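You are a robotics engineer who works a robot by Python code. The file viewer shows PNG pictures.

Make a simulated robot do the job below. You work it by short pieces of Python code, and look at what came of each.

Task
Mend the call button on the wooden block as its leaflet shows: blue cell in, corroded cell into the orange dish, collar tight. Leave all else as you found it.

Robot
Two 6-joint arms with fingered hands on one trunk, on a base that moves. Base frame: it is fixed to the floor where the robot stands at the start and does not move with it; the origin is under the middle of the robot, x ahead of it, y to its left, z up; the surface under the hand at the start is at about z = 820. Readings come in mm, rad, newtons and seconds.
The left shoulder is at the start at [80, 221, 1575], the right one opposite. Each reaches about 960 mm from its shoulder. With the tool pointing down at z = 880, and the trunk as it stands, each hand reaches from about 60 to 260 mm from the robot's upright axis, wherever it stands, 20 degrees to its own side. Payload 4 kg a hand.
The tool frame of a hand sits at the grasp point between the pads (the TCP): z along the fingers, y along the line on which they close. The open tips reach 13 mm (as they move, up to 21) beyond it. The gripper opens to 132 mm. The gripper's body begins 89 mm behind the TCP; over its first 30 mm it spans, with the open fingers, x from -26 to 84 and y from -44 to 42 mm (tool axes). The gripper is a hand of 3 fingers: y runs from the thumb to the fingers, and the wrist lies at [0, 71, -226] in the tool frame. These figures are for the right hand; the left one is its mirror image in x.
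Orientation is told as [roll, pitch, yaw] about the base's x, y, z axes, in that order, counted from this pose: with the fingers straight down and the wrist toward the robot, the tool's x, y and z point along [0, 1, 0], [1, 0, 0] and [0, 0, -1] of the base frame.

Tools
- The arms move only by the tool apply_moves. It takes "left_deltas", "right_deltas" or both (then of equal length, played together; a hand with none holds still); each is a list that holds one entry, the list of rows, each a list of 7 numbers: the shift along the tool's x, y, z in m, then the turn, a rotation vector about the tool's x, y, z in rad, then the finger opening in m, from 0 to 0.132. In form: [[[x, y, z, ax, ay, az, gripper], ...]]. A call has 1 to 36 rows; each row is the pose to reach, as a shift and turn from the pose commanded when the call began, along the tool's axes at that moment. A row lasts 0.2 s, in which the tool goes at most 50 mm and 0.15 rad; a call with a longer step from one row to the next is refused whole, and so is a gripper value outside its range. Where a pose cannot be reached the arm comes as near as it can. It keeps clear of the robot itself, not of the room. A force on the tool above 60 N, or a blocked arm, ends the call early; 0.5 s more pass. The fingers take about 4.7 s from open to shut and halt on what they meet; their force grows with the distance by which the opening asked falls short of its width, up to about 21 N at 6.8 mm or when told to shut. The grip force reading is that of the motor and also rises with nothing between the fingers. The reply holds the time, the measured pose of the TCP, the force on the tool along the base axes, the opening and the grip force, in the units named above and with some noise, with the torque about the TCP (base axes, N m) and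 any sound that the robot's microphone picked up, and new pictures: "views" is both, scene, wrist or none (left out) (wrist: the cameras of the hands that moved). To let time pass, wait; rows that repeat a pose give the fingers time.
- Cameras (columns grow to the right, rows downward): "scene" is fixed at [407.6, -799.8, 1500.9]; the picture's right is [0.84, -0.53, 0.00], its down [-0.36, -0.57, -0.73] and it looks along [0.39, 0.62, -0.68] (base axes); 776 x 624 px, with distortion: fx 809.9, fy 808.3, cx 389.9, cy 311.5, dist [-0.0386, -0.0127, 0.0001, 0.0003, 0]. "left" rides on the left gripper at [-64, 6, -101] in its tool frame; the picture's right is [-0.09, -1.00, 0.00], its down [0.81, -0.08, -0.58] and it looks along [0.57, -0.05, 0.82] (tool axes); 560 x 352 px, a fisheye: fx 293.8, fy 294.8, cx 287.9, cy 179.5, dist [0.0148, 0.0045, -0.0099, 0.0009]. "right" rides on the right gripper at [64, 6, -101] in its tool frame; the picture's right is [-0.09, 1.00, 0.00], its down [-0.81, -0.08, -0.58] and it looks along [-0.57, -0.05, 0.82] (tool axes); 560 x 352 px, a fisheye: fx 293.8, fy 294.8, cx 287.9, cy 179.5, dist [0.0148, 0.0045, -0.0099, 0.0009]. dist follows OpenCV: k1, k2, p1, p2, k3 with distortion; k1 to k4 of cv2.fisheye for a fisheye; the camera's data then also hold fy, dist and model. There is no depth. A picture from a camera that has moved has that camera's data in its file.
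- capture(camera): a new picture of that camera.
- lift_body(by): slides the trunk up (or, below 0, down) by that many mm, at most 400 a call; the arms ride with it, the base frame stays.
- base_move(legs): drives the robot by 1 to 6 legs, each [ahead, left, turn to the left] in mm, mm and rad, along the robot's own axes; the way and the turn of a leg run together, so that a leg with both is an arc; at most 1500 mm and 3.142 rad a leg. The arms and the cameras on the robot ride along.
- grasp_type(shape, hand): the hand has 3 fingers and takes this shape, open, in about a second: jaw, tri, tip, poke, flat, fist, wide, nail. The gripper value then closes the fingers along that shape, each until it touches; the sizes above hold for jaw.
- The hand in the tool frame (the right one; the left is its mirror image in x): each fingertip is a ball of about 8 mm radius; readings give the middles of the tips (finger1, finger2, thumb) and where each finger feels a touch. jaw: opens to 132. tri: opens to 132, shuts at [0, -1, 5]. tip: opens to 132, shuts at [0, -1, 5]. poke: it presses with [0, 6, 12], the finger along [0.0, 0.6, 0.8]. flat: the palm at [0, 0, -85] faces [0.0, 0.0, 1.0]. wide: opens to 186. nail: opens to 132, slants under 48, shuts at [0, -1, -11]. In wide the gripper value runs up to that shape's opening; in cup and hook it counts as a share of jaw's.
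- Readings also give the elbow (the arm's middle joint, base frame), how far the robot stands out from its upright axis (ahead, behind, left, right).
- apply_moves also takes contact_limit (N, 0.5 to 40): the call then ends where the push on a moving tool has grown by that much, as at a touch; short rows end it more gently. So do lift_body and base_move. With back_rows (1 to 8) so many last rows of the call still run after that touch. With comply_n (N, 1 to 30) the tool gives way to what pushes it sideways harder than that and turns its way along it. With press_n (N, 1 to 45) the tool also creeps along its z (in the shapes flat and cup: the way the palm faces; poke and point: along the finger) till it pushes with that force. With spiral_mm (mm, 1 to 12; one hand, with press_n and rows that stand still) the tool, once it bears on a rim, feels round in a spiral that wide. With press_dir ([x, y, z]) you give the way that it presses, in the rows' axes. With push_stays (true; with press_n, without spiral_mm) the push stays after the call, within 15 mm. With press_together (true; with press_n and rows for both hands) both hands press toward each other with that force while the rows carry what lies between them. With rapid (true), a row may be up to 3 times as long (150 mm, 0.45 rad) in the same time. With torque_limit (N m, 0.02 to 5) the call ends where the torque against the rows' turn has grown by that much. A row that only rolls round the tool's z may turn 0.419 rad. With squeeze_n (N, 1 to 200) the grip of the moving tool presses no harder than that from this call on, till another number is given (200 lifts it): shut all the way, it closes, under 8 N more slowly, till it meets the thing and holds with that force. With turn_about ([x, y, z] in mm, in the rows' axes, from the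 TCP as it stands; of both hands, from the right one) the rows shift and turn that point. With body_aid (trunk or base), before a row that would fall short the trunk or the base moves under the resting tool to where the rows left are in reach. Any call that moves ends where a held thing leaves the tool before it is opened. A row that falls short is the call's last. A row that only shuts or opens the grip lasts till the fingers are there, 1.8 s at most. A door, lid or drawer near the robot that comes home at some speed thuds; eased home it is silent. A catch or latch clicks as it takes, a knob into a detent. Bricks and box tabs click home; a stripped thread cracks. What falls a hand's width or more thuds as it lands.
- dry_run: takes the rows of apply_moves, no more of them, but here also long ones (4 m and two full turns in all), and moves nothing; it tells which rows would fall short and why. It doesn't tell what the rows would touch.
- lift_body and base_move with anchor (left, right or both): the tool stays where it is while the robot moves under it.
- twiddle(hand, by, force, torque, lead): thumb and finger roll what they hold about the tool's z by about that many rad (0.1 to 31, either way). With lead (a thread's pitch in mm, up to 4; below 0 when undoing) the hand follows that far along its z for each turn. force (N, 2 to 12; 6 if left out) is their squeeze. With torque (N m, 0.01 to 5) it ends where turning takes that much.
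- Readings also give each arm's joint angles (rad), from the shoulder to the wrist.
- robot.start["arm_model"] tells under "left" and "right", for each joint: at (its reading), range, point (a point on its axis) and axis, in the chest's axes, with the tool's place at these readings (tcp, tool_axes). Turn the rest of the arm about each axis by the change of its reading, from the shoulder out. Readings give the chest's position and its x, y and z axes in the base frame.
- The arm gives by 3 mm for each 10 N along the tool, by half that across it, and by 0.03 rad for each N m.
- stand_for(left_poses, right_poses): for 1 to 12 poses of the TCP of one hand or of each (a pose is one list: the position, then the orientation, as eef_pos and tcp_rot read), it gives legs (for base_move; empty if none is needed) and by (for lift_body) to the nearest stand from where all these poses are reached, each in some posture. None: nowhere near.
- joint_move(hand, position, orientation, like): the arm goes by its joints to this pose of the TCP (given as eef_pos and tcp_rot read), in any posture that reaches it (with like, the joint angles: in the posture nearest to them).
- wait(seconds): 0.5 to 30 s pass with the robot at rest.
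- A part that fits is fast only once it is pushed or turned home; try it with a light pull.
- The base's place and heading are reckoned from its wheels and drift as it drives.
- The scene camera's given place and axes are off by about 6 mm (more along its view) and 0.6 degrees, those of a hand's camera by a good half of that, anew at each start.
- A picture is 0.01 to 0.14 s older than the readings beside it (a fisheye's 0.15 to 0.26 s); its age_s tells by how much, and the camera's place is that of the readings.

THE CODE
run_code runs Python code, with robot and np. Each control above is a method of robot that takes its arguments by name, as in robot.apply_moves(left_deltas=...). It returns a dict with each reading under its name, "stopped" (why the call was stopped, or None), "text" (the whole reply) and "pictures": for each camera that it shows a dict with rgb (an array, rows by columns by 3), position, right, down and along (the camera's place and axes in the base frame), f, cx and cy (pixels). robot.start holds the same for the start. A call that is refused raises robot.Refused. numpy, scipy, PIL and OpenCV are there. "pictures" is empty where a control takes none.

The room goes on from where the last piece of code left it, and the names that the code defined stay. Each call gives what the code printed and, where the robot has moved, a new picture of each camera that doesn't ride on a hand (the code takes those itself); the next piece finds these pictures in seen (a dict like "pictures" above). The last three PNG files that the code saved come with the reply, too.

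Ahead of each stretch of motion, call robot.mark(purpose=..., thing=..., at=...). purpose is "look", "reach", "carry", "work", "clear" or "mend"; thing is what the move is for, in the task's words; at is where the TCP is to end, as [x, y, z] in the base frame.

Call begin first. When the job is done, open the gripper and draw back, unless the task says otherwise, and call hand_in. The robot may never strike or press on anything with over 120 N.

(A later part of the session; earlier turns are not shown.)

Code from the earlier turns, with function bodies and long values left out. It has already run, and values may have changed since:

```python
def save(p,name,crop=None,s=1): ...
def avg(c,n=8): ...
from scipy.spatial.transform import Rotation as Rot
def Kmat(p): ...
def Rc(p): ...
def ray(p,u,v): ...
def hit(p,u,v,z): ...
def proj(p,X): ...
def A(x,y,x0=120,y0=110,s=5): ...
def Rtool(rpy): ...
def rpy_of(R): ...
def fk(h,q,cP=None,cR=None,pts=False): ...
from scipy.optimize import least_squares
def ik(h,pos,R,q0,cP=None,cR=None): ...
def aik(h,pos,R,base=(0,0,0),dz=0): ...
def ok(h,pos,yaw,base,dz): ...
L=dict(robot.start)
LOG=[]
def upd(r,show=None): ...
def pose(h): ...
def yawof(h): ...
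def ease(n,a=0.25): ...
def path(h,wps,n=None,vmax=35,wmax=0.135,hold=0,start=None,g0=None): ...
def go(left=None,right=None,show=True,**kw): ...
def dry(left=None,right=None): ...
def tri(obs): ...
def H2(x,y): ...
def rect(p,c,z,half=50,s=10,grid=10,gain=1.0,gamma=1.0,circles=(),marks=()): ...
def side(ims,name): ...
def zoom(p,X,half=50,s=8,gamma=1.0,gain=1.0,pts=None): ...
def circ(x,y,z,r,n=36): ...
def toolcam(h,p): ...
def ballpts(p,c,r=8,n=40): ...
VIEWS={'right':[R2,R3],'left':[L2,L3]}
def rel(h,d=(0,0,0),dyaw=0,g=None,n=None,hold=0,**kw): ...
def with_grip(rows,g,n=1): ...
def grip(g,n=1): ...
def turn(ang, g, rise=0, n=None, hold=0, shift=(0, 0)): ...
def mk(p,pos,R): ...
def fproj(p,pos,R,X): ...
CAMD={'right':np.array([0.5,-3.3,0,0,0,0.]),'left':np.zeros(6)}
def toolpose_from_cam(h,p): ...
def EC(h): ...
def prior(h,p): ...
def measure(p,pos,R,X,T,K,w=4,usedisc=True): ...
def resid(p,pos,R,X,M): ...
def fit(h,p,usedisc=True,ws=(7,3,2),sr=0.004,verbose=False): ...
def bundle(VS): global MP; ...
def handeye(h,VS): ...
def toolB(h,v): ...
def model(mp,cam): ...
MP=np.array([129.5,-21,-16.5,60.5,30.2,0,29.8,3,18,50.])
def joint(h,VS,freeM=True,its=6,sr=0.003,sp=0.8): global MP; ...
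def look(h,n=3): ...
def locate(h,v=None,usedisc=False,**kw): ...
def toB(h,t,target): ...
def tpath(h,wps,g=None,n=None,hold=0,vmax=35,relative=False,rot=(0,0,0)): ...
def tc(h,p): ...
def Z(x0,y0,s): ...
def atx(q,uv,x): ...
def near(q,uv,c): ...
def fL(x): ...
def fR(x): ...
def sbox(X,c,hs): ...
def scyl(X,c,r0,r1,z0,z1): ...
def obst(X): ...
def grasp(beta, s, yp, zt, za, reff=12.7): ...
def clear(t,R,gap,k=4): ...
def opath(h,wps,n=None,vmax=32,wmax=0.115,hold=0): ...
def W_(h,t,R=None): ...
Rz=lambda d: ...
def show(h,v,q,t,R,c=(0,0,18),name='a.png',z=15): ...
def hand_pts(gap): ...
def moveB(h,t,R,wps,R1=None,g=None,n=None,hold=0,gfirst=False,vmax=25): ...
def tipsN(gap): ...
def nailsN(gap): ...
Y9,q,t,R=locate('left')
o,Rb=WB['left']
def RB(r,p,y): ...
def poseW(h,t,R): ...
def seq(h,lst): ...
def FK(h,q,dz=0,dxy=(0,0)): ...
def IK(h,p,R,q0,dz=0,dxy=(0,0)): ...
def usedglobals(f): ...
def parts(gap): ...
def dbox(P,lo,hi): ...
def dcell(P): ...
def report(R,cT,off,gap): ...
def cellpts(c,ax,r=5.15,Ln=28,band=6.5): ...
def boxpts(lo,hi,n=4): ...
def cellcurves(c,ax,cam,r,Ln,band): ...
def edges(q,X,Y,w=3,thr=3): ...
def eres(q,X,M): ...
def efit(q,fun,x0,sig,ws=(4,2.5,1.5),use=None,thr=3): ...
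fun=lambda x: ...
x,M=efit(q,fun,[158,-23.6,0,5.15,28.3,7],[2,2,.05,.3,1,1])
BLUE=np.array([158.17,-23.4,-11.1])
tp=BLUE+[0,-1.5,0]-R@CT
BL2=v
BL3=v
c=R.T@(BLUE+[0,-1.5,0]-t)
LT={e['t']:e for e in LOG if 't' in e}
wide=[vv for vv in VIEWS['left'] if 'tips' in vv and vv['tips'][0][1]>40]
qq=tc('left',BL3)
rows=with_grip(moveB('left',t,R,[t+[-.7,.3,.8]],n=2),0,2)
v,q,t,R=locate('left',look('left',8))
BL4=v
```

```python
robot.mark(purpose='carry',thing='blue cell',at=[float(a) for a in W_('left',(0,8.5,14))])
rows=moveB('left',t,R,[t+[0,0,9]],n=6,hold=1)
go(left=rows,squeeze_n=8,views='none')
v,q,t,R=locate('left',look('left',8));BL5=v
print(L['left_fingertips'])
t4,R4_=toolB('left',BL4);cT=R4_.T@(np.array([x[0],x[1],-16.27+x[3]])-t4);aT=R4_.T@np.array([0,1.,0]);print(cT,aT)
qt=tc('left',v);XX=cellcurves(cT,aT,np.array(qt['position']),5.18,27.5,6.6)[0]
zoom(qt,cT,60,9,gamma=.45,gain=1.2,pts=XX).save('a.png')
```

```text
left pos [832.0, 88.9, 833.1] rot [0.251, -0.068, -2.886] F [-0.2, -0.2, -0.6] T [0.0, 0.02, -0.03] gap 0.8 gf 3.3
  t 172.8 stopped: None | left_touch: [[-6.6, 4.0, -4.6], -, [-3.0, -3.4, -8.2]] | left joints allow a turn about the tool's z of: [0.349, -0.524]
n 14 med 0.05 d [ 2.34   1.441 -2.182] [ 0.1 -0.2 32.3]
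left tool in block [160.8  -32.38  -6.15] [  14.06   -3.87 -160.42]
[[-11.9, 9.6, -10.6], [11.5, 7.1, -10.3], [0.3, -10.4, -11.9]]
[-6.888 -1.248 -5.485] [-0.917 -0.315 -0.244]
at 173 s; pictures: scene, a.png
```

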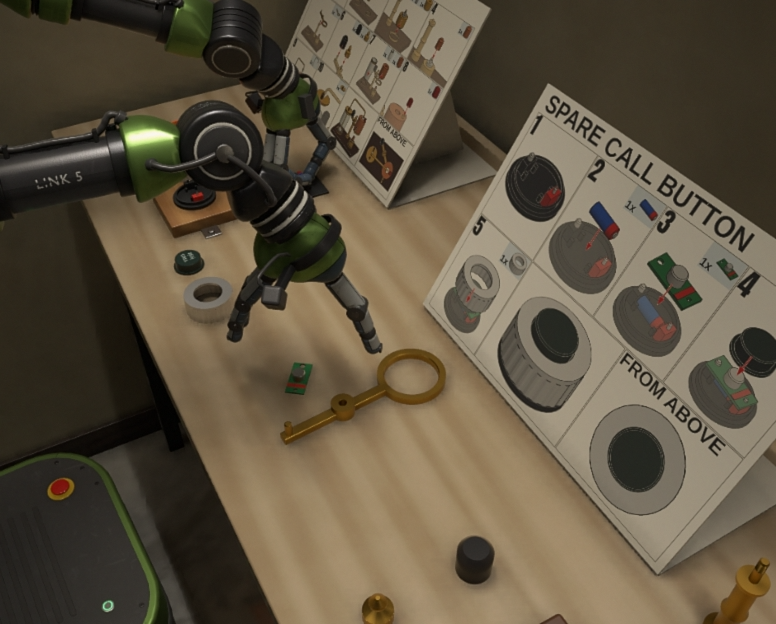

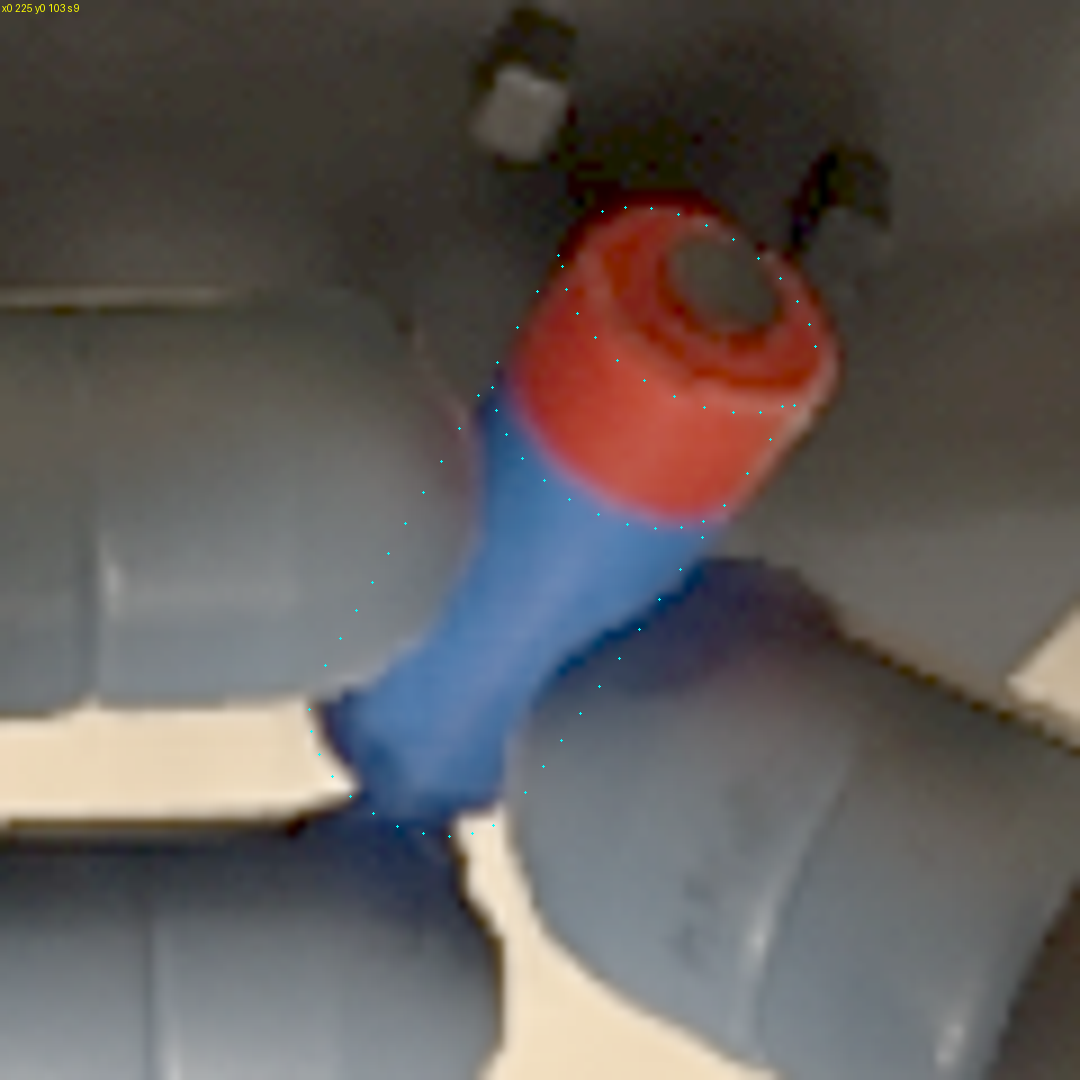

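```python
def inhand(v,c0,a0,name=None):
    qt=tc('left',v);camT=np.array(qt['position']);a0=np.array(a0)/np.linalg.norm(a0)
    u=np.cross(a0,[0,0,1.]);u/=np.linalg.norm(u);w=np.cross(u,a0)
    fn=lambda x:cellcurves(x[:3],a0+x[3]*u+x[4]*w,camT,5.18,27.5,6.6)
    tips=v['tips'];uv=proj(qt,tips);rr=8.9*294/np.linalg.norm(tips-camT,axis=1)
    nl=proj(qt,tips[2:]+[-3,2,6])[0]
    def use(M,K):
        ok=(np.linalg.norm(M[:,None,1:3]-uv[None],axis=2)>rr).all(1)&(np.linalg.norm(M[:,1:3]-nl,axis=1)>13)
        return ok
    xx,M=efit(qt,fn,[*c0,0,0],[1.5,1.5,1.5,.1,.1],use=use,ws=(4,3,2,1.5))
    a=a0+xx[3]*u+xx[4]*w;a/=np.linalg.norm(a)
    if name: zoom(qt,xx[:3],55,9,gamma=.45,gain=1.2,pts=fn(xx)[0][M[:,0].astype(int)]).save(name)
    print('c',xx[:3].round(2),'a',a.round(3));return xx[:3],a
for vv in(BL2,BL3,BL4):
    t_,R_=toolB('left',vv);c_=R_.T@(np.array([x[0],x[1],-16.27+x[3]])-t_);a_=R_.T@np.array([0,1.,0]);print('mat-based',c_.round(2),a_.round(3));inhand(vv,c_,a_,'b.png')
cH,aH=inhand(BL5,cT,aT,'a.png')
def Rfor(aH,pitch=-3.9,tilt=0):
    f=lambda e:(RB(e[0],pitch,e[1])@aH-np.array([0,-np.cos(np.radians(tilt)),-np.sin(np.radians(tilt))]))[[0,2]]
    e=least_squares(f,[14,18]).x;print('roll,yaw',e.round(1));return RB(e[0],pitch,e[1])
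RI=Rfor(aH);ti=np.array([0,.5,29.5])-RI@cH;print(ti)
rows=opath('left',[(*W_('left',(150,-25,14),RB(14,-3.9,-135)),0),(*W_('left',(100,-8,24),RB(14,-3.9,-70)),0),(*W_('left',(48,3,28),RB(14,-3.9,-15)),0),(*W_('left',ti,RI),0)],wmax=.135,hold=1)
pp,RR_=pose('left');print(len(rows));print(np.array([Rb.T@(pp+RR_@np.array(r[:3])*1000-o) for r in rows]).round(0).tolist())
print(max((Rot.from_rotvec(a[3:6]).inv()*Rot.from_rotvec(b[3:6])).magnitude() for a,b in zip(rows,rows[1:])),max(np.linalg.norm(np.array(a[3:6])-b[3:6]) for a,b in zip(rows,rows[1:])))
dry(left=rows)
```

```text
mat-based [-7.63 -2.56 -3.38] [-0.914 -0.318 -0.251]
fit [-6.798 -2.653 -2.285 -0.018  0.022] n 65 med 0.25
c [-6.8  -2.65 -2.28] a [-0.913 -0.337 -0.23 ]
mat-based [-7.48 -0.94 -4.92] [-0.915 -0.317 -0.251]
fit [-6.598 -1.107 -3.907 -0.012  0.023] n 67 med 0.21
c [-6.6  -1.11 -3.91] a [-0.916 -0.33  -0.228]
mat-based [-6.89 -1.25 -5.48] [-0.917 -0.315 -0.244]
fit [-5.937 -1.504 -4.715  0.     0.031] n 39 med 0.24
c [-5.94 -1.5  -4.71] a [-0.924 -0.318 -0.214]
fit [-6.381 -1.717 -3.975 -0.04   0.019] n 42 med 0.24
c [-6.38 -1.72 -3.98] a [-0.908 -0.355 -0.224]
roll,yaw [12.4 20.8]
[-0.757  7.793 27.112]
30
[[155.0, -35.0, -5.0], [155.0, -34.0, -2.0], [154.0, -32.0, 1.0], [153.0, -30.0, 6.0], [152.0, -28.0, 10.0], [150.0, -25.0, 14.0], [148.0, -23.0, 16.0], [144.0, -21.0, 17.0], [138.0, -18.0, 19.0], [132.0, -16.0, 20.0], [125.0, -14.0, 21.0], [118.0, -13.0, 22.0], [111.0, -11.0, 23.0], [104.0, -9.0, 24.0], [97.0, -7.0, 24.0], [91.0, -6.0, 25.0], [84.0, -4.0, 26.0], [77.0, -2.0, 27.0], [70.0, -1.0, 27.0], [62.0, 1.0, 28.0], [54.0, 2.0, 28.0], [46.0, 3.0, 28.0], [36.0, 5.0, 28.0], [27.0, 6.0, 28.0], [18.0, 6.0, 28.0], [10.0, 7.0, 27.0], [4.0, 7.0, 27.0], [1.0, 8.0, 27.0], [-1.0, 8.0, 27.0], [-1.0, 8.0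, 27.0]]
0.1343480974314036 0.13434845676934845
every row is in reach
left fingertips at the last pose, as now bent (base frame): [[694.0, 130.0, 875.0], [683.0, 152.0, 880.0], [671.0, 135.0, 877.0]]
at 173 s; pictures: scene, b.png, a.png
```

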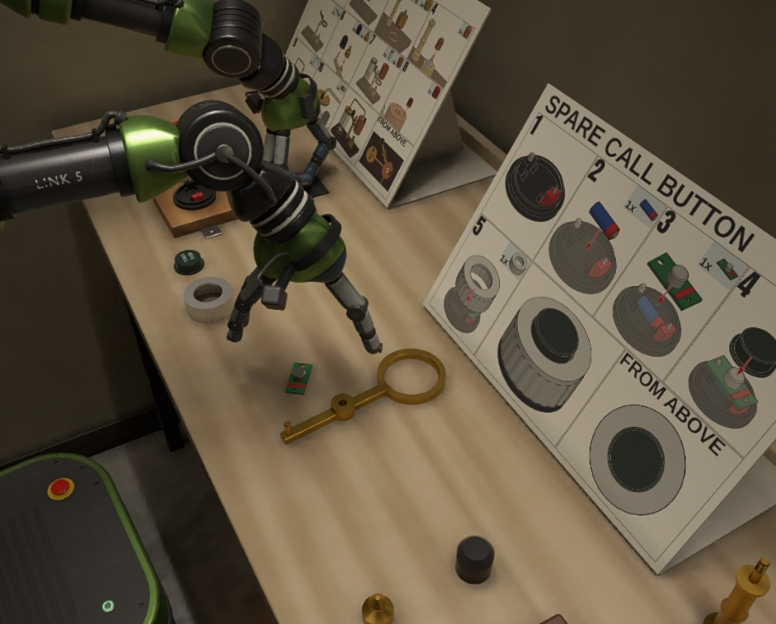

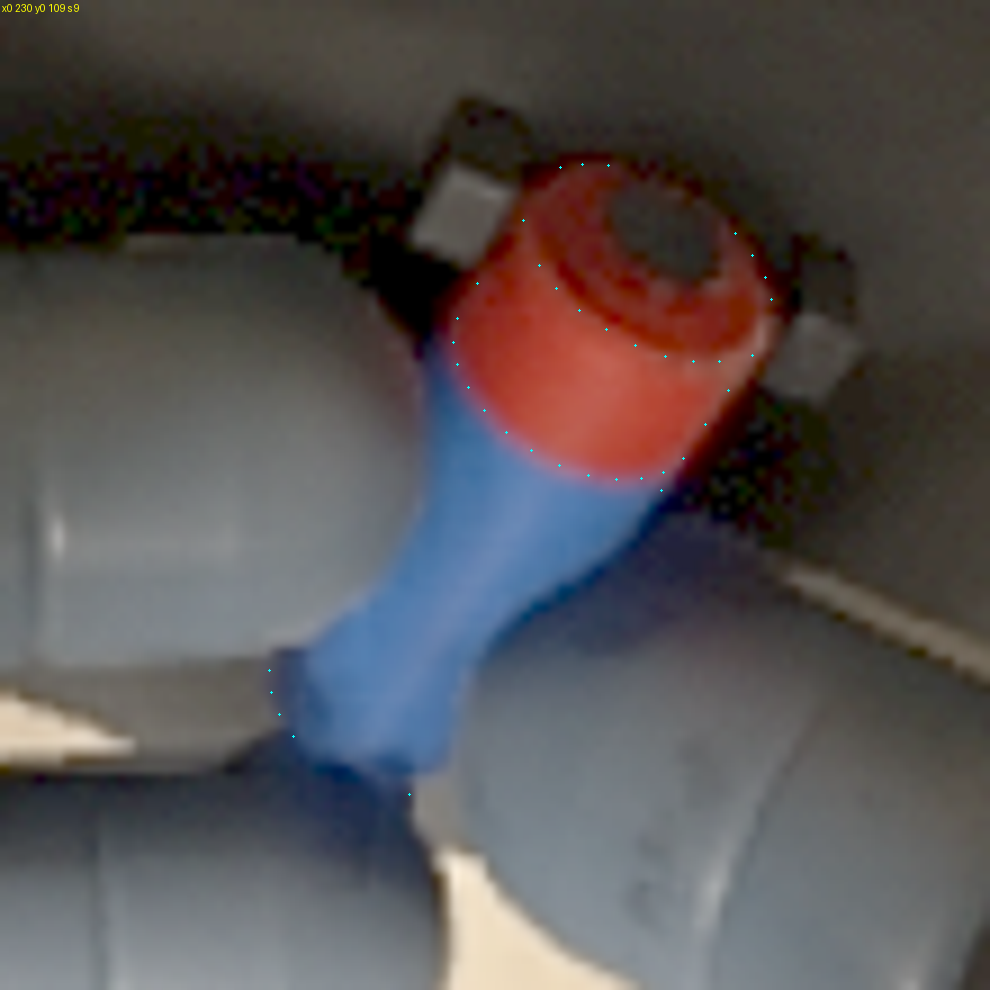

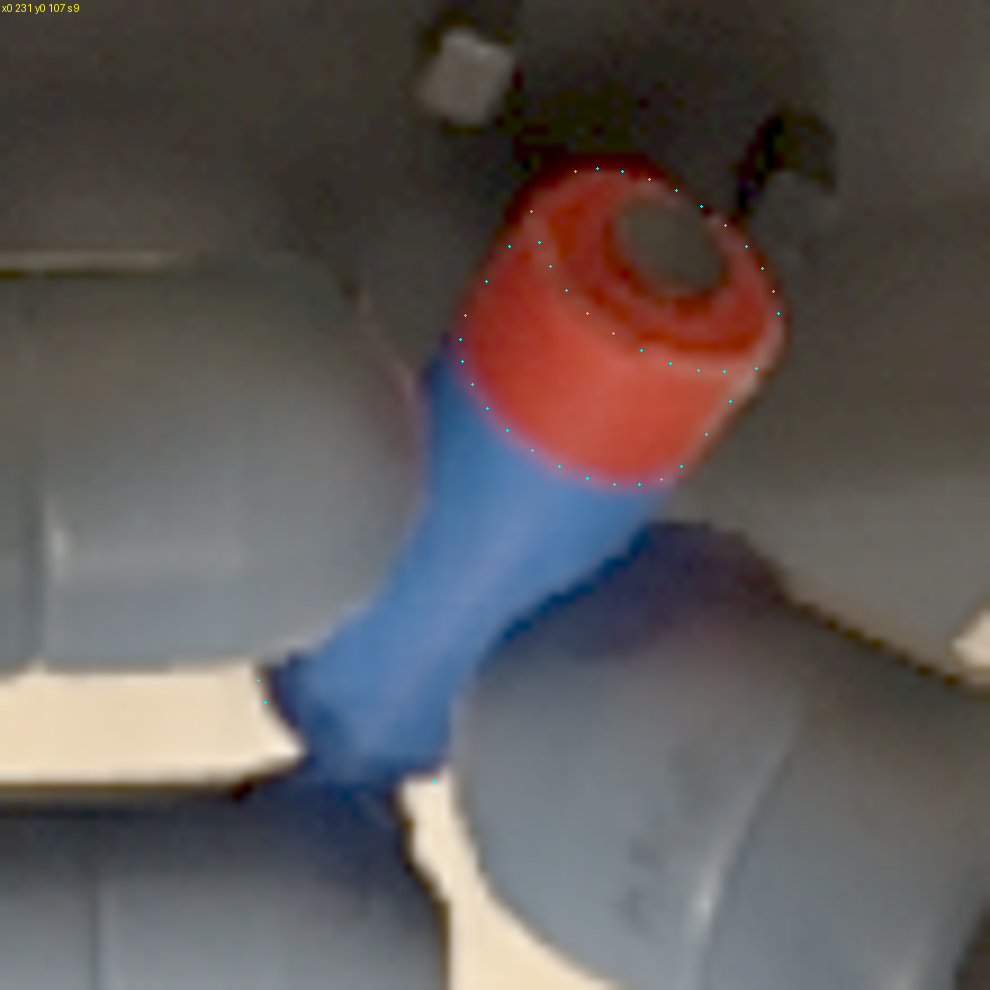

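```python
CBIAS=np.array([.9,-.2,.9]);ABIAS=np.array([0,-.011,.025])
cH5=cH-CBIAS;aH5=aH-ABIAS;aH5/=np.linalg.norm(aH5)
RI=Rfor(aH5);ti=np.array([0,.4,32.5])-RI@cH5;print(ti)
rows=opath('left',[(*W_('left',(150,-25,12),RB(14,-3.9,-135)),0),(*W_('left',(100,-8,24),RB(14,-3.9,-70)),0),(*W_('left',(50,3,30.5),RB(14,-3.9,-14)),0),(*W_('left',ti,RI),0)],wmax=.14,hold=1)
txt=robot.dry_run(left_deltas=[rows])['text'];print(txt)
assert txt.startswith('every row')
go(left=rows,views='none')
print(L['left_joint angles'],L['chest position'],L['left_fingertips'])
v,q,t,R=locate('left',look('left',10),ws=(12,7,3,2));BL6=v
cH,aH=inhand(v,cH5,aH5)
cH6=cH-CBIAS;aH6=aH-ABIAS;aH6/=np.linalg.norm(aH6);print('cell in block',t+R@cH6,R@aH6)
HP=np.vstack([boxpts((-7,s*14.8,8),(7,s*22,19),5) for s in(-1,1)]+[boxpts((sx*5.5,sy*10.5,8),(sx*8.5,sy*13.5,13),2) for sx in(-1,1) for sy in(-1,1)]+[[[0,18.5,25],[0,-18.5,25]]])
save(v,'l.png',s=2)
zoom(q,(0,-3,20),65,8,gamma=.42,gain=1.2,pts=HP).save('a.png')
```

```text
roll,yaw [13.9 20.1]
[-1.22   8.729 29.633]
every row is in reach
left fingertips at the last pose, as now bent (base frame): [[693.0, 131.0, 877.0], [683.0, 152.0, 883.0], [670.0, 136.0, 880.0]]
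left pos [679.8, 141.3, 868.9] rot [0.247, -0.062, 0.29] F [0.6, 0.4, -0.1] T [0.0, -0.03, 0.0] gap 0.4 gf 3.4
  t 178.8 stopped: None | left_touch: [[-6.7, 4.2, -3.6], -, [-2.7, -4.2, -8.8]] | left joints allow a turn about the tool's z of: [0.175, -2.094]
[-0.428, 0.412, 0.0, 0.939, 0.276, -1.967, 0.843] [207.1, 97.3, 1532.7] [[-11.9, 9.6, -10.6], [12.4, 5.7, -11.5], [0.3, -10.4, -11.9]]
n 44 med 0.18 d [ 3.499 -0.548 -0.965] [ 0.6  1.3 -0.8]
left tool in block [ 2.92  9.37 30.68] [14.35 -3.63 19.83]
fit [-6.567 -1.722 -3.713 -0.008 -0.011] n 48 med 0.37
c [-6.57 -1.72 -3.71] a [-0.901 -0.349 -0.259]
cell in block [ 4.176  0.915 33.197] [-0.    -1.     0.031]
at 179 s; pictures: scene, l.png, a.png
```

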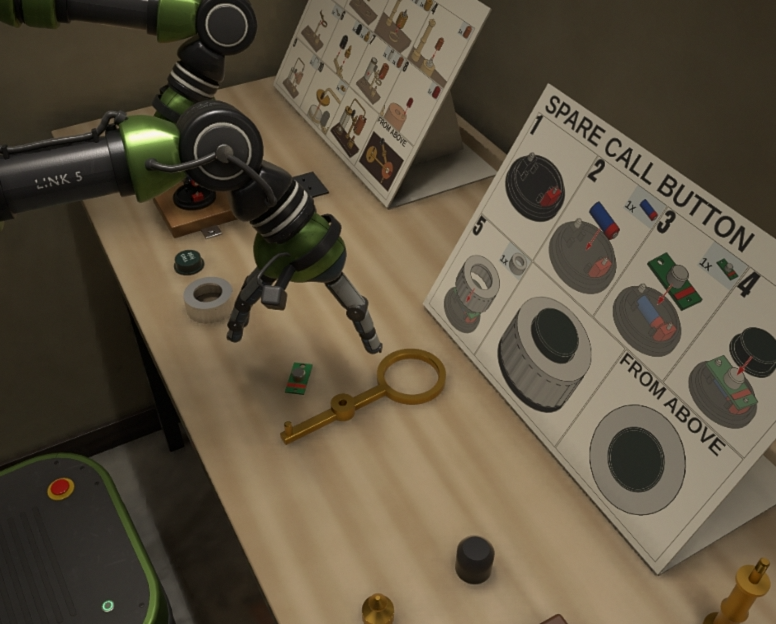

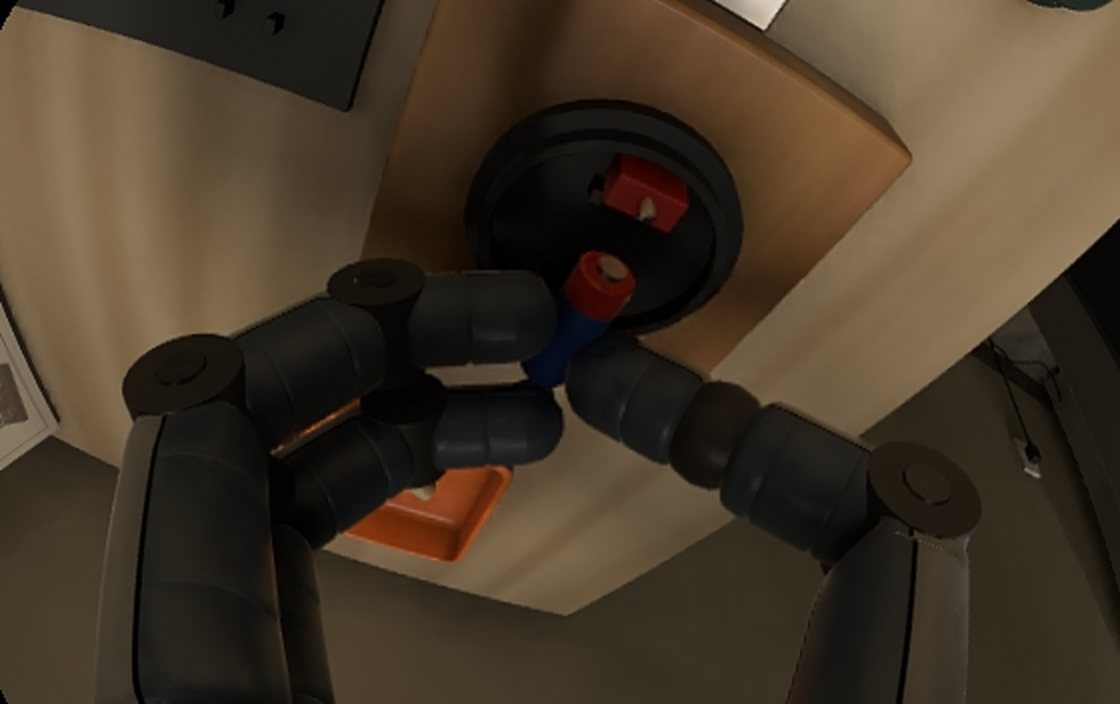

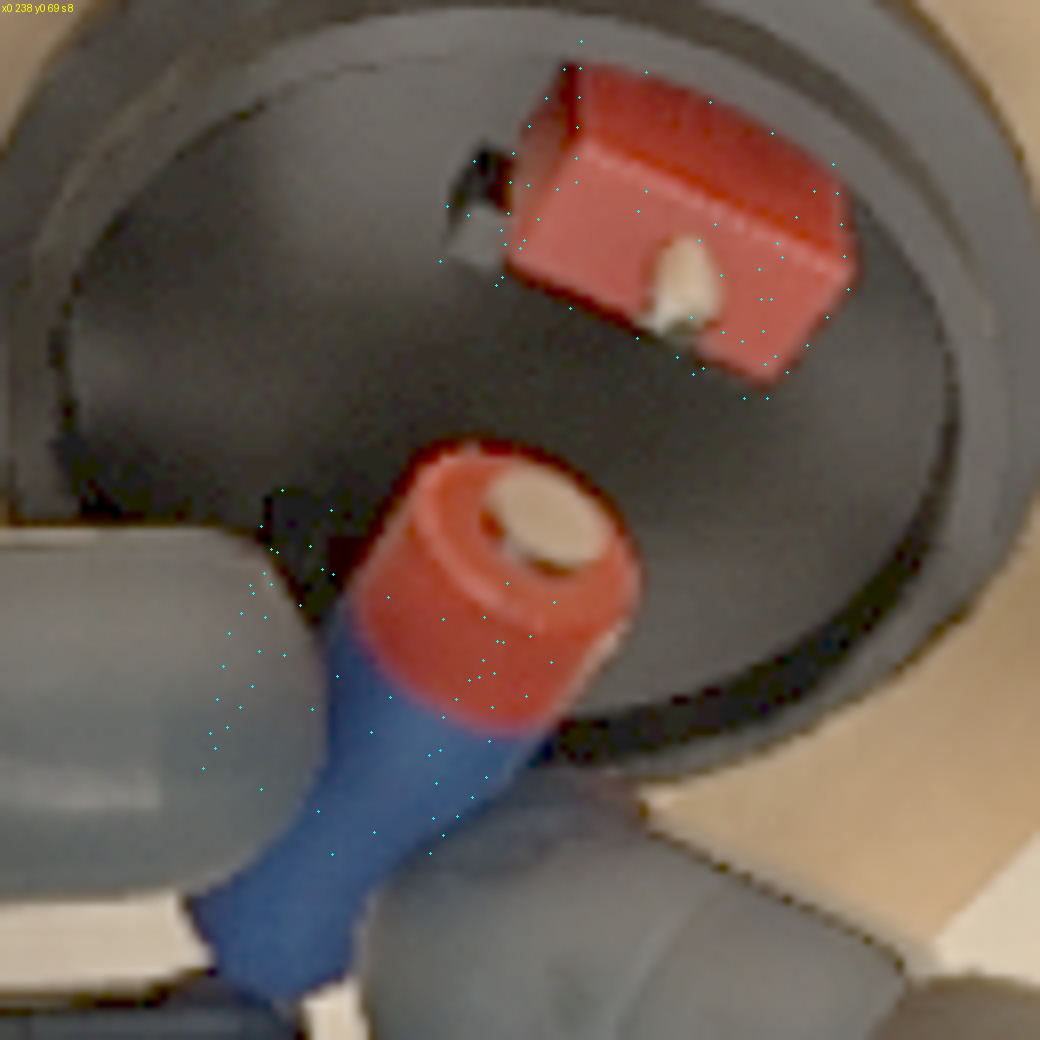

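```python
def postcurves(x):
    yi,yo,zt,hw,xc=x;a=np.linspace(-.8,.8,7);b=np.linspace(.2,.8,4);O=np.ones
    X=[np.c_[xc+hw*a,-yi*O(7),zt*O(7)],np.c_[xc+hw*a,-yo*O(7),zt*O(7)],np.c_[(xc+hw)*O(4),-yi-b*(yo-yi),zt*O(4)],np.c_[(xc-hw)*O(4),-yi-b*(yo-yi),zt*O(4)]]
    Y=[X[0]+[.01,0,0],X[1]+[.01,0,0],X[2]+[0,.01,0],X[3]+[0,.01,0]]
    return np.vstack(X),np.vstack(Y),np.concatenate([np.full(len(k),i) for i,k in enumerate(X)])
vs=[BL6]+[VIEWS['left'][i] for i in(24,39,40,41)]
qs=[mk(a,*a['B']) for a in vs]
side([rect(k,(0,0),19,26,9,5,gamma=.45,gain=1.2) for k in qs[:3]],'a.png')
side([rect(k,(0,0),19,26,9,5,gamma=.45,gain=1.2) for k in qs[3:]]+[rect(mk(Y9,*Y9['B']),(0,0),19,26,9,5,gamma=.45,gain=1.2)],'b.png')
M_=BL6['M'];zoom(q,(280,110),130,4,gamma=.45,gain=1.2,pts=model(MP,BL6['B'][0])[0]).save('c.png');print(M_[:,0])
```

```text
[  5.   6.  27.  28.  29.  30.  31.  32.  33.  34.  38.  39.  40.  41.  42.  43.  44.  45.  46.  47.  72.  73.  74.  75.  76.  77.  78. 124. 125.
 126. 127. 128. 129. 130. 131. 132. 133. 134. 135. 136. 137. 138. 139. 140.]
at 179 s; pictures: a.png, b.png, c.png
```

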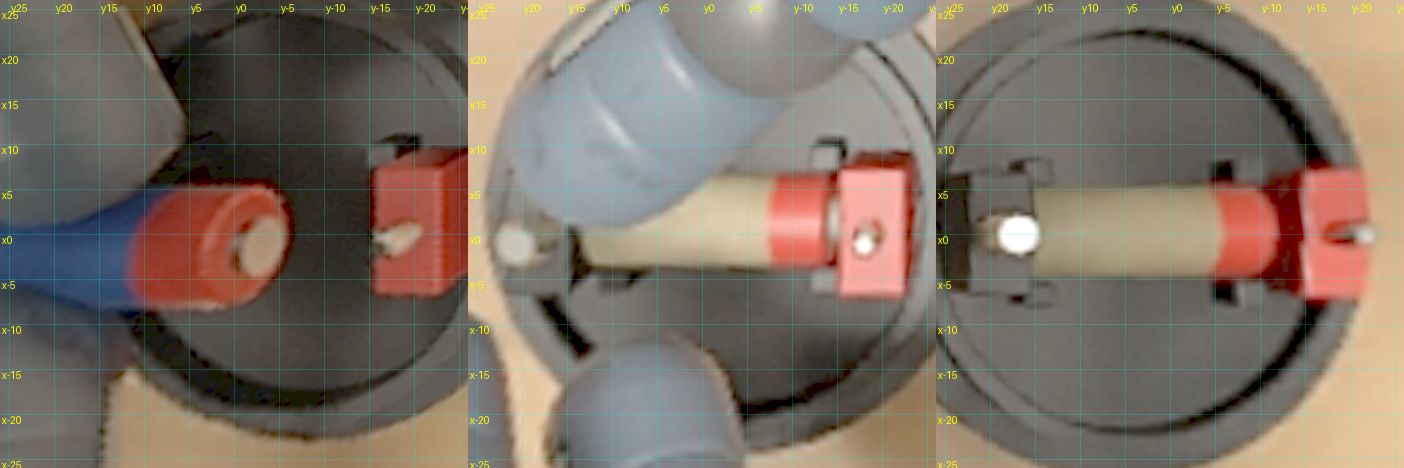

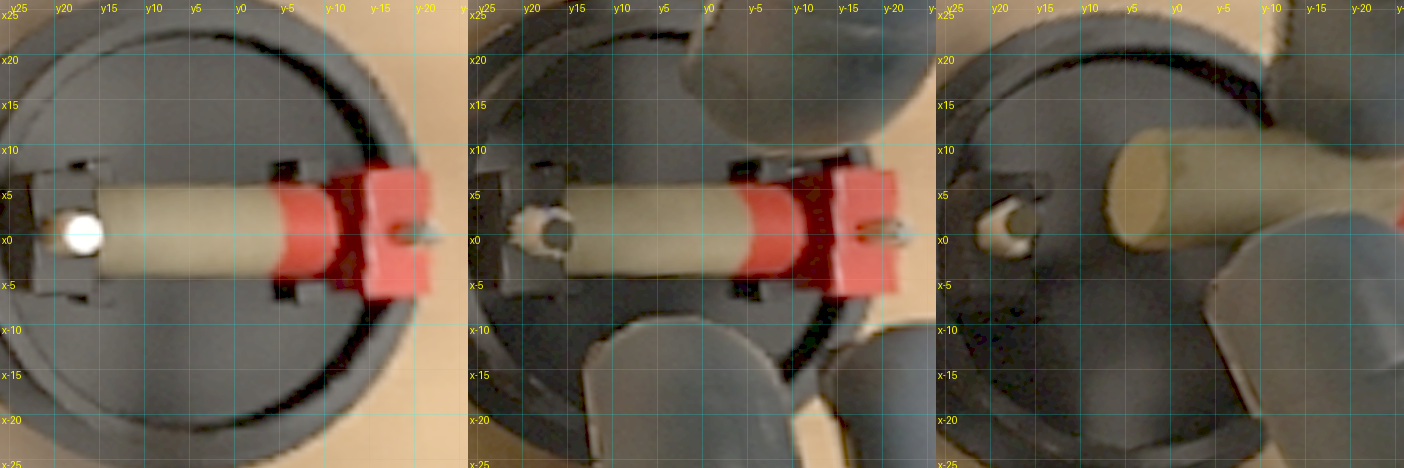

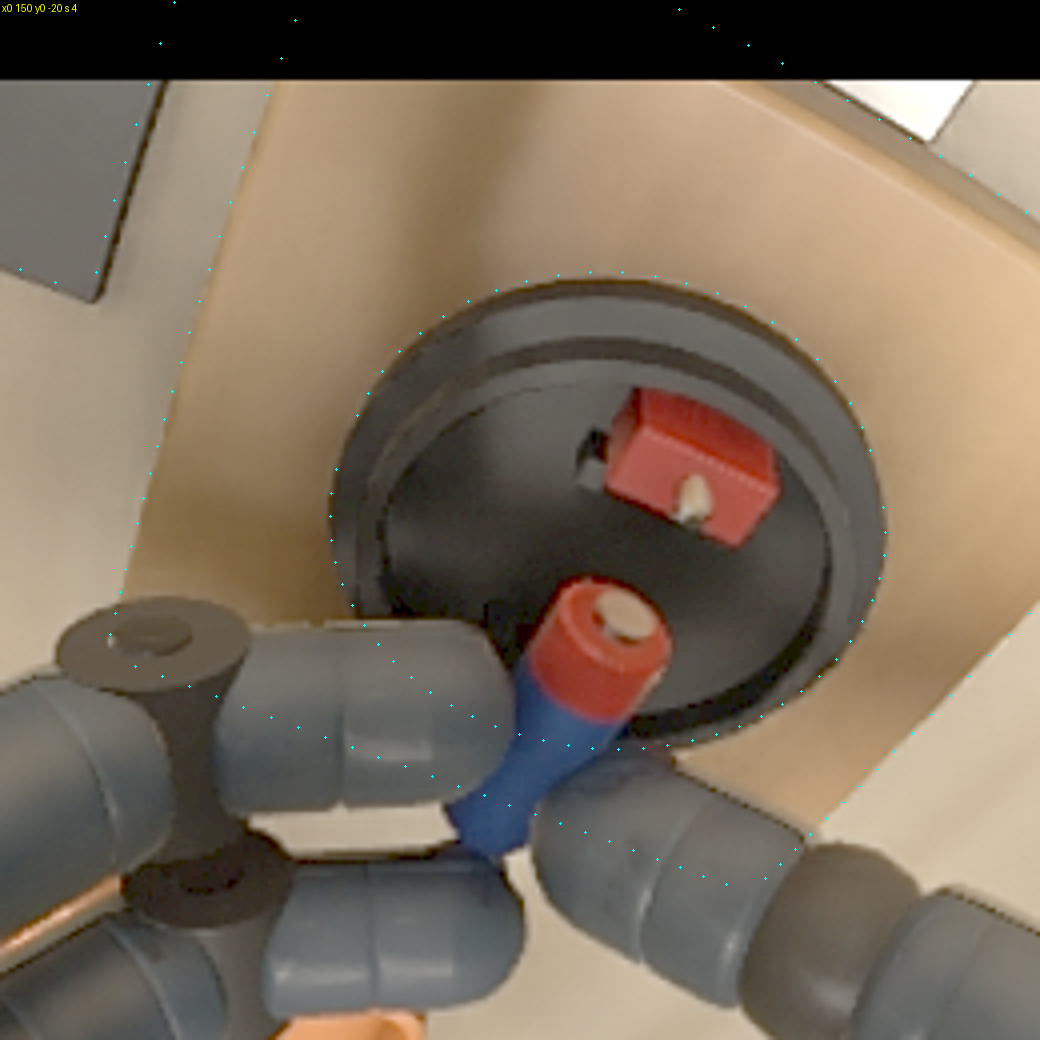

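```python
cUse=(cH5+cH6)/2
cb=t+R@cUse;d=np.array([.3,.45,24.8])-cb;print(d)
rows=moveB('left',t,R,[t+d*[.85,.85,.4],t+d],n=4,hold=1)
go(left=rows,views='none')
HP=np.vstack([boxpts((-6.8,s*14.85,18.1),(7.4,s*22.6,18.1),5) for s in(-1,1)]+[[[0.3,18.6,23.5],[0.3,-18.6,23.5]]])
def cellcheck(name='a.png'):
    v,q,t,R=locate('left',look('left',10),ws=(12,7,3,2))
    c_,a_=inhand(v,cH5+CBIAS,aH5)
    c_=c_-CBIAS;a_=a_-ABIAS;a_/=np.linalg.norm(a_);print('cell in block',t+R@c_,R@a_,'rigid',t+R@cUse)
    efit(q,lambda x:postcurves([x[0],x[0]+7.75,18.1,7.1,x[1]]),[14.85,.3],[2,2],use=lambda M,K:K>0)
    zoom(q,(0,-3,20),60,9,gamma=.42,gain=1.2,pts=HP).save(name);return v,q,t,R
v,q,t,R=cellcheck();BL7=v
```

```text
[-3.85  -0.517 -8.547]
left pos [676.2, 142.0, 860.3] rot [0.248, -0.063, 0.287] F [-0.3, 0.5, 0.4] T [0.01, 0.01, 0.0] gap 0.4 gf 3.8
  t 179.9 stopped: None | left_touch: [[-7.3, 3.9, -3.8], -, [-2.2, -3.6, -8.2]] | left joints allow a turn about the tool's z of: [0.349, -2.094]
n 41 med 0.24 d [0.735 2.029 1.502] [0.9 1.2 7.2]
left tool in block [-2.69  8.64 23.  ] [14.26 -3.65 20.2 ]
fit [-6.408 -1.685 -3.225 -0.024 -0.018] n 43 med 0.41
c [-6.41 -1.68 -3.22] a [-0.893 -0.363 -0.266]
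cell in block [-1.412  0.482 25.096] [-0.01  -0.999  0.04 ] rigid [-1.405  0.254 25.677]
fit [14.849  0.047] n 14 med 0.13
at 180 s; pictures: scene, a.png
```

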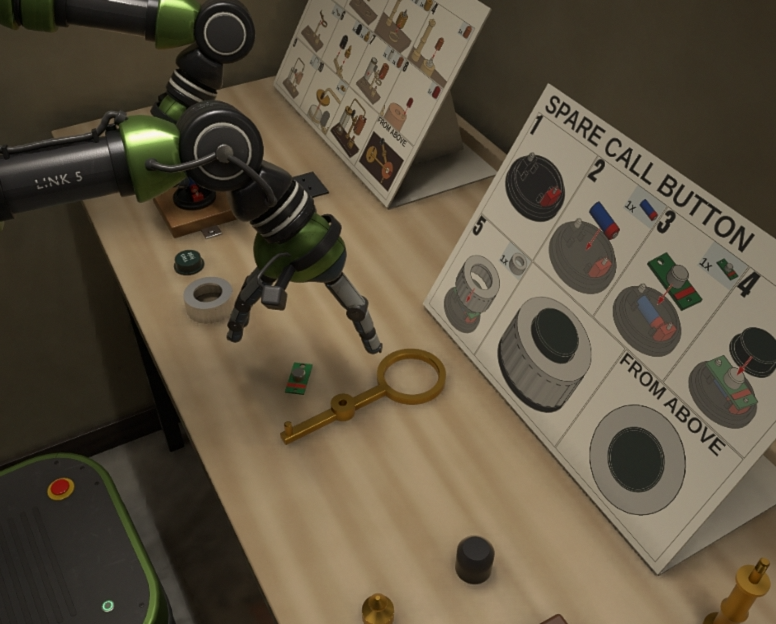

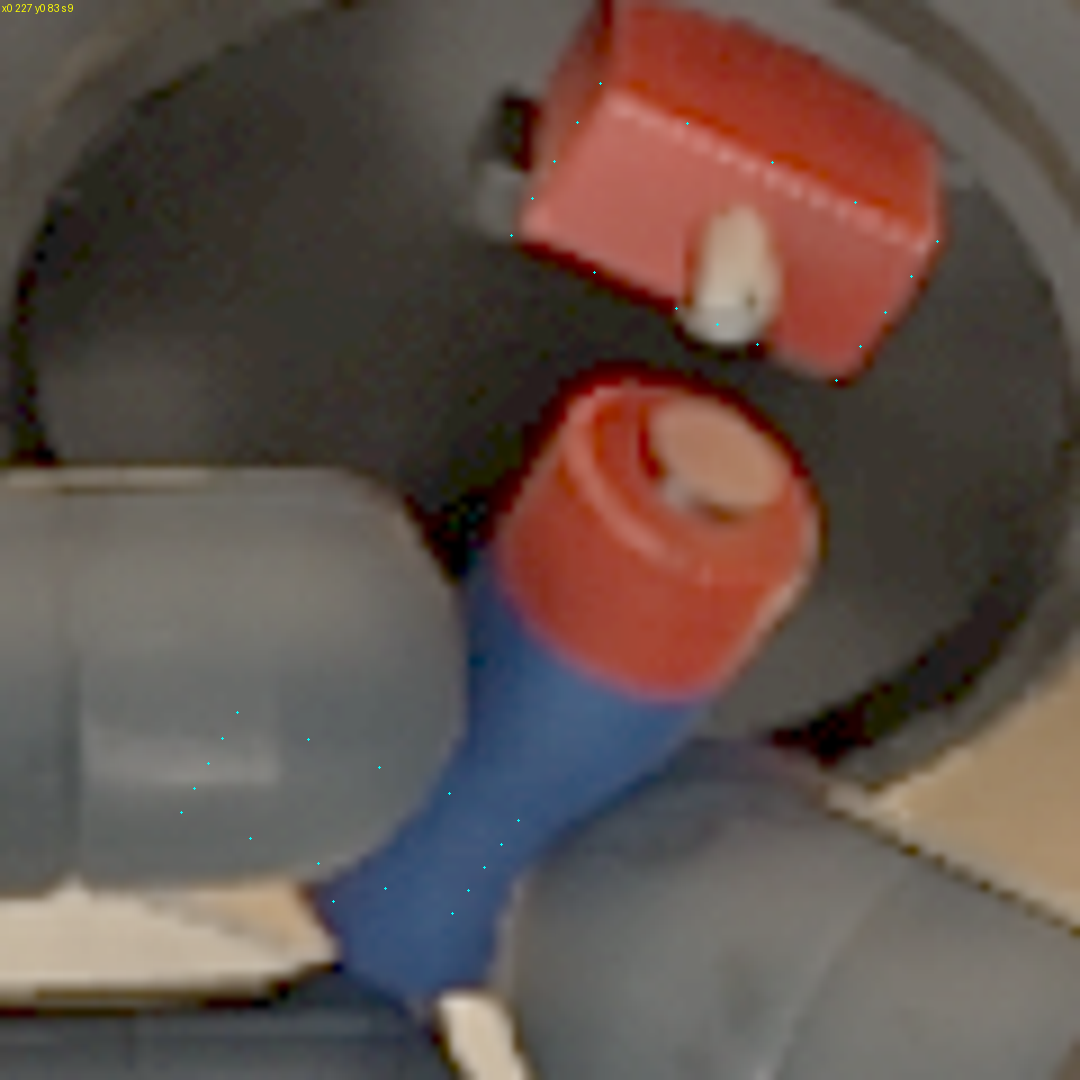

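```python
rows=moveB('left',t,R,[t+[.9,.1,-1.5],t+[1.0,.1,-6.0]],n=5,hold=1)
go(left=rows,contact_limit=2.5,views='none')
v,q,t,R=cellcheck();BL8=v
show('left',v,q,t,R,name='b.png',z=18.1)
```

```text
left pos [676.6, 141.7, 855.1] rot [0.247, -0.06, 0.286] F [0.7, -0.3, 0.0] T [0.0, -0.05, -0.03] gap 0.1 gf 6.4
  t 181.7 stopped: stopped in row 6 (left hand): the force on the tool changed by as much as was asked; the commanded pose now lies on the row's line, as far along as the tool got | left_touch: [[-8.3, 3.7, -4.8], [4.4, 3.9, -8.9], [-2.2, -3.2, -8.5]] | left joints allow a turn about the tool's z of: [3.84, -2.094] | stopped in row 6 (left hand): the force on the tool changed by as much as was asked; the commanded pose now lies on the row's line, as far along as the tool got
n 37 med 0.21 d [ 2.04   1.142 -0.556] [1.1 1.2 7.8]
left tool in block [-1.19  8.39 17.14] [14.26 -3.53 20.28]
fit [-7.083 -0.601 -5.814 -0.067  0.058] n 42 med 0.19
c [-7.08 -0.6  -5.81] a [-0.892 -0.409 -0.192]
cell in block [ 1.427 -0.657 21.649] [-0.054 -0.998 -0.034] rigid [ 0.109  0.003 19.824]
fit [14.84   0.152] n 15 med 0.15
tips [[12.4, -1.7, 25.2], [0.3, 18.5, 32.5], [-9.2, 2.5, 29.2]]
touch [[5.3, 1.0, 20.0], [1.2, 11.5, 27.1], [-3.2, 3.2, 24.6]]
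at 182 s; pictures: scene, a.png, b.png
```

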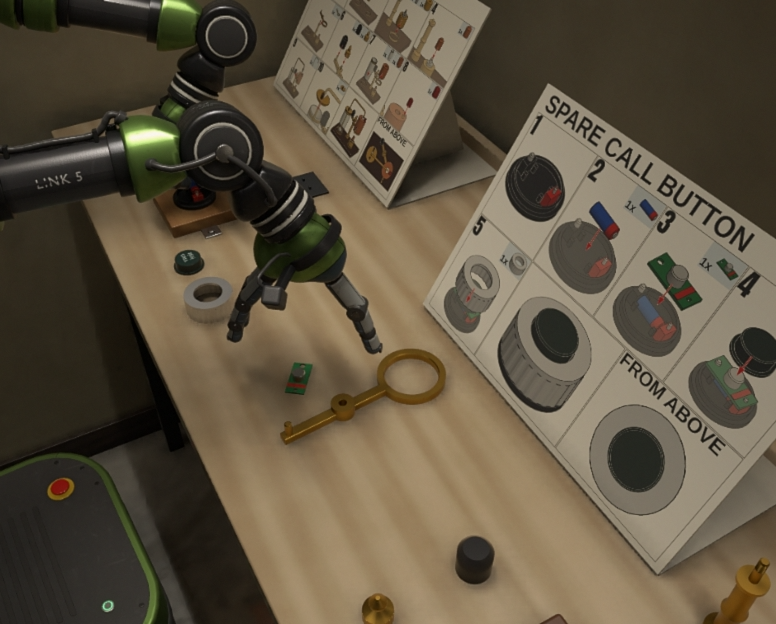

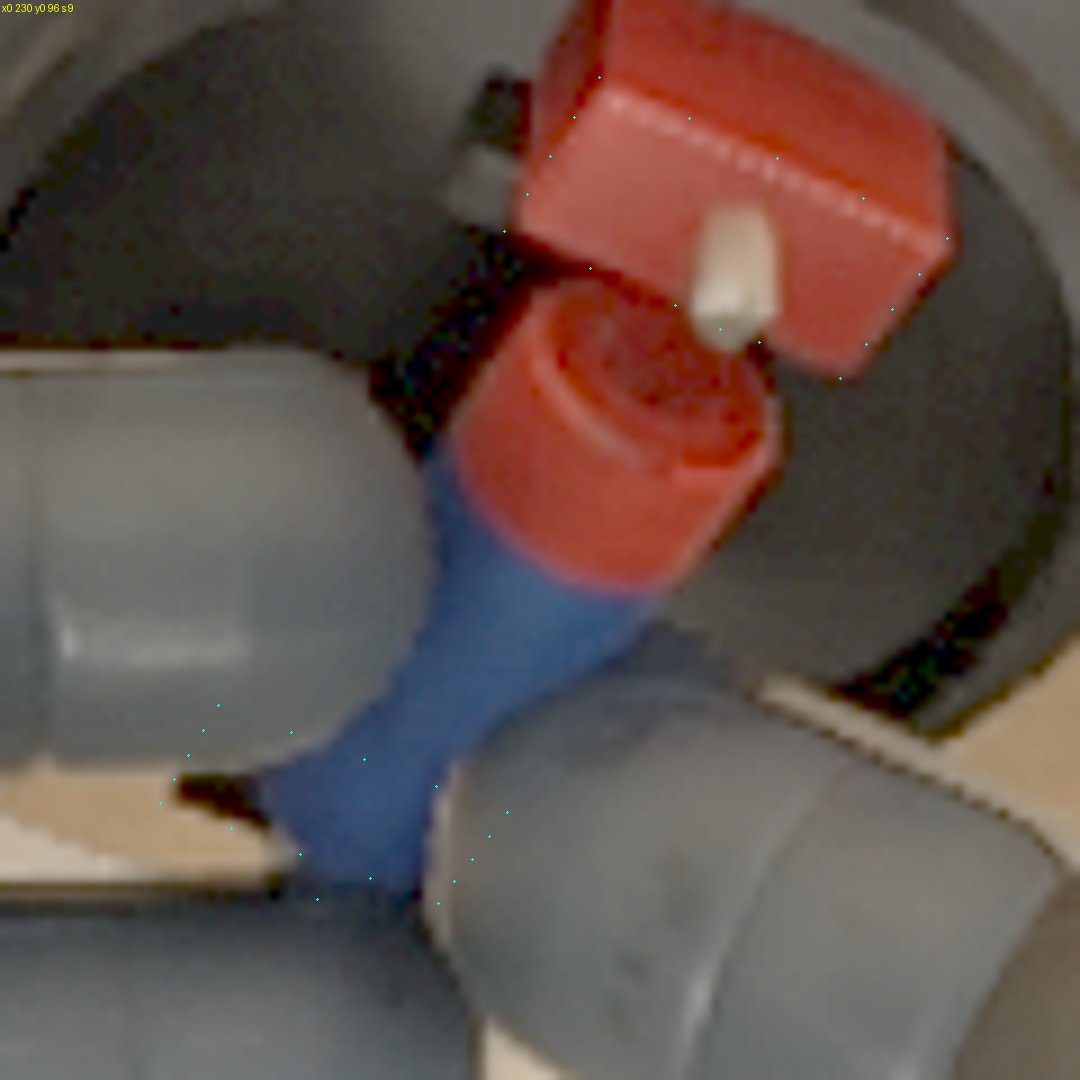

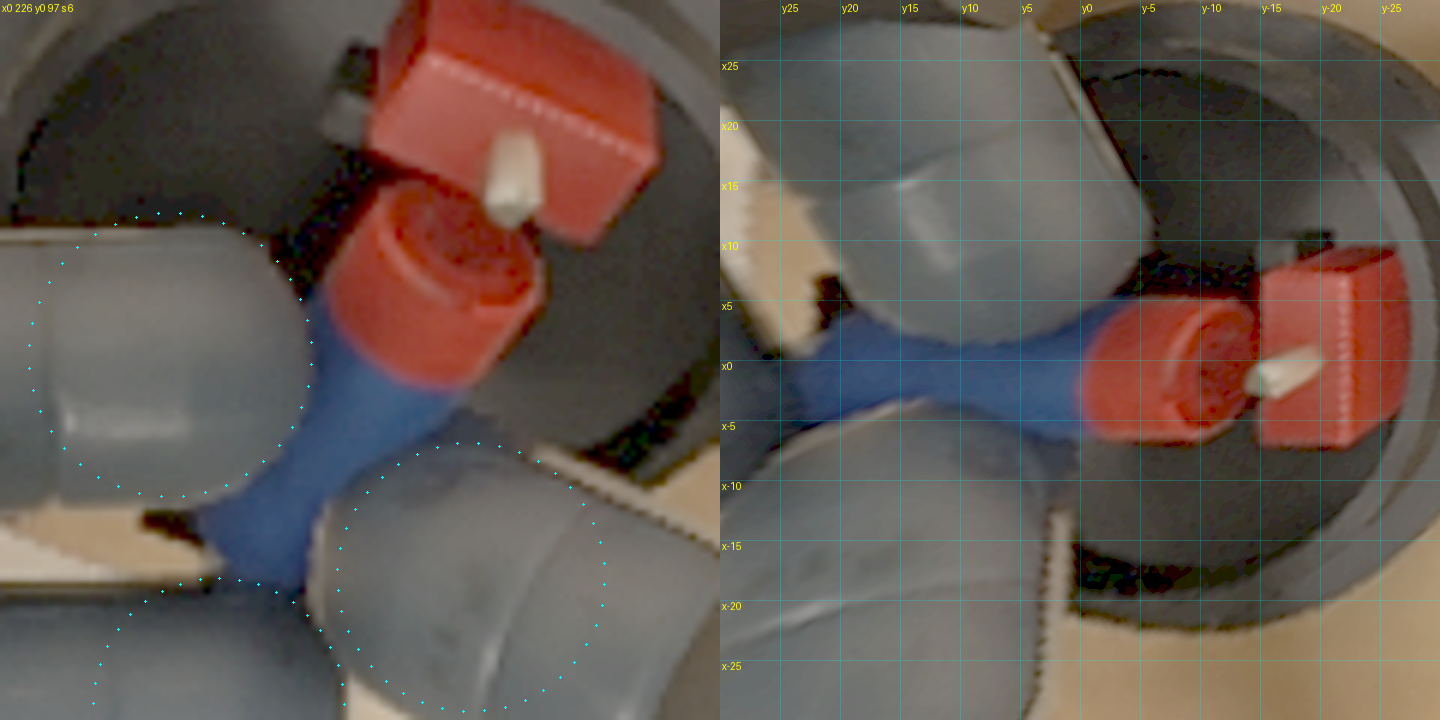

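```python
print(L['left_fingertips'])
rows=moveB('left',t,R,[t+[-.4,.6,-.2],t+[-.6,.7,-1.8]],n=4,hold=1)
go(left=rows,contact_limit=3,views='none')
v,q,t,R=cellcheck();BL9=v
show('left',v,q,t,R,name='b.png',z=18.1)
```

```text
[[-11.9, 9.7, -10.7], [12.4, 5.8, -12.4], [0.5, -8.8, -12.9]]
left pos [677.3, 141.5, 855.9] rot [0.247, -0.064, 0.288] F [1.2, -0.2, 1.8] T [0.01, 0.01, -0.03] gap 0.5 gf 5.4
  t 182.9 stopped: None | left_touch: [[-7.3, 4.1, -3.5], [6.9, 5.8, -5.0], [-3.0, -3.0, -9.3]] | left joints allow a turn about the tool's z of: [3.84, -2.094]
n 35 med 0.05 d [-5.052  2.561 -5.217] [  0.1 -21.6  13.2]
left tool in block [-6.99 10.51 11.45] [13.79 -4.79 20.53]
fit [-7.155 -0.903 -5.307 -0.071  0.046] n 40 med 0.4
c [-7.15 -0.9  -5.31] a [-0.888 -0.411 -0.204]
cell in block [-4.701  1.428 15.483] [-0.053 -0.998 -0.023] rigid [-5.719  2.126 14.161]
fit [16.831  0.244] n 6 med 0.16
tips [[6.4, 0.5, 19.8], [-5.5, 19.7, 27.5], [-14.5, 5.0, 22.2]]
touch [[-0.5, 4.5, 13.4], [-4.0, 17.5, 18.4], [-8.6, 4.4, 19.5]]
at 183 s; pictures: scene, a.png, b.png
```

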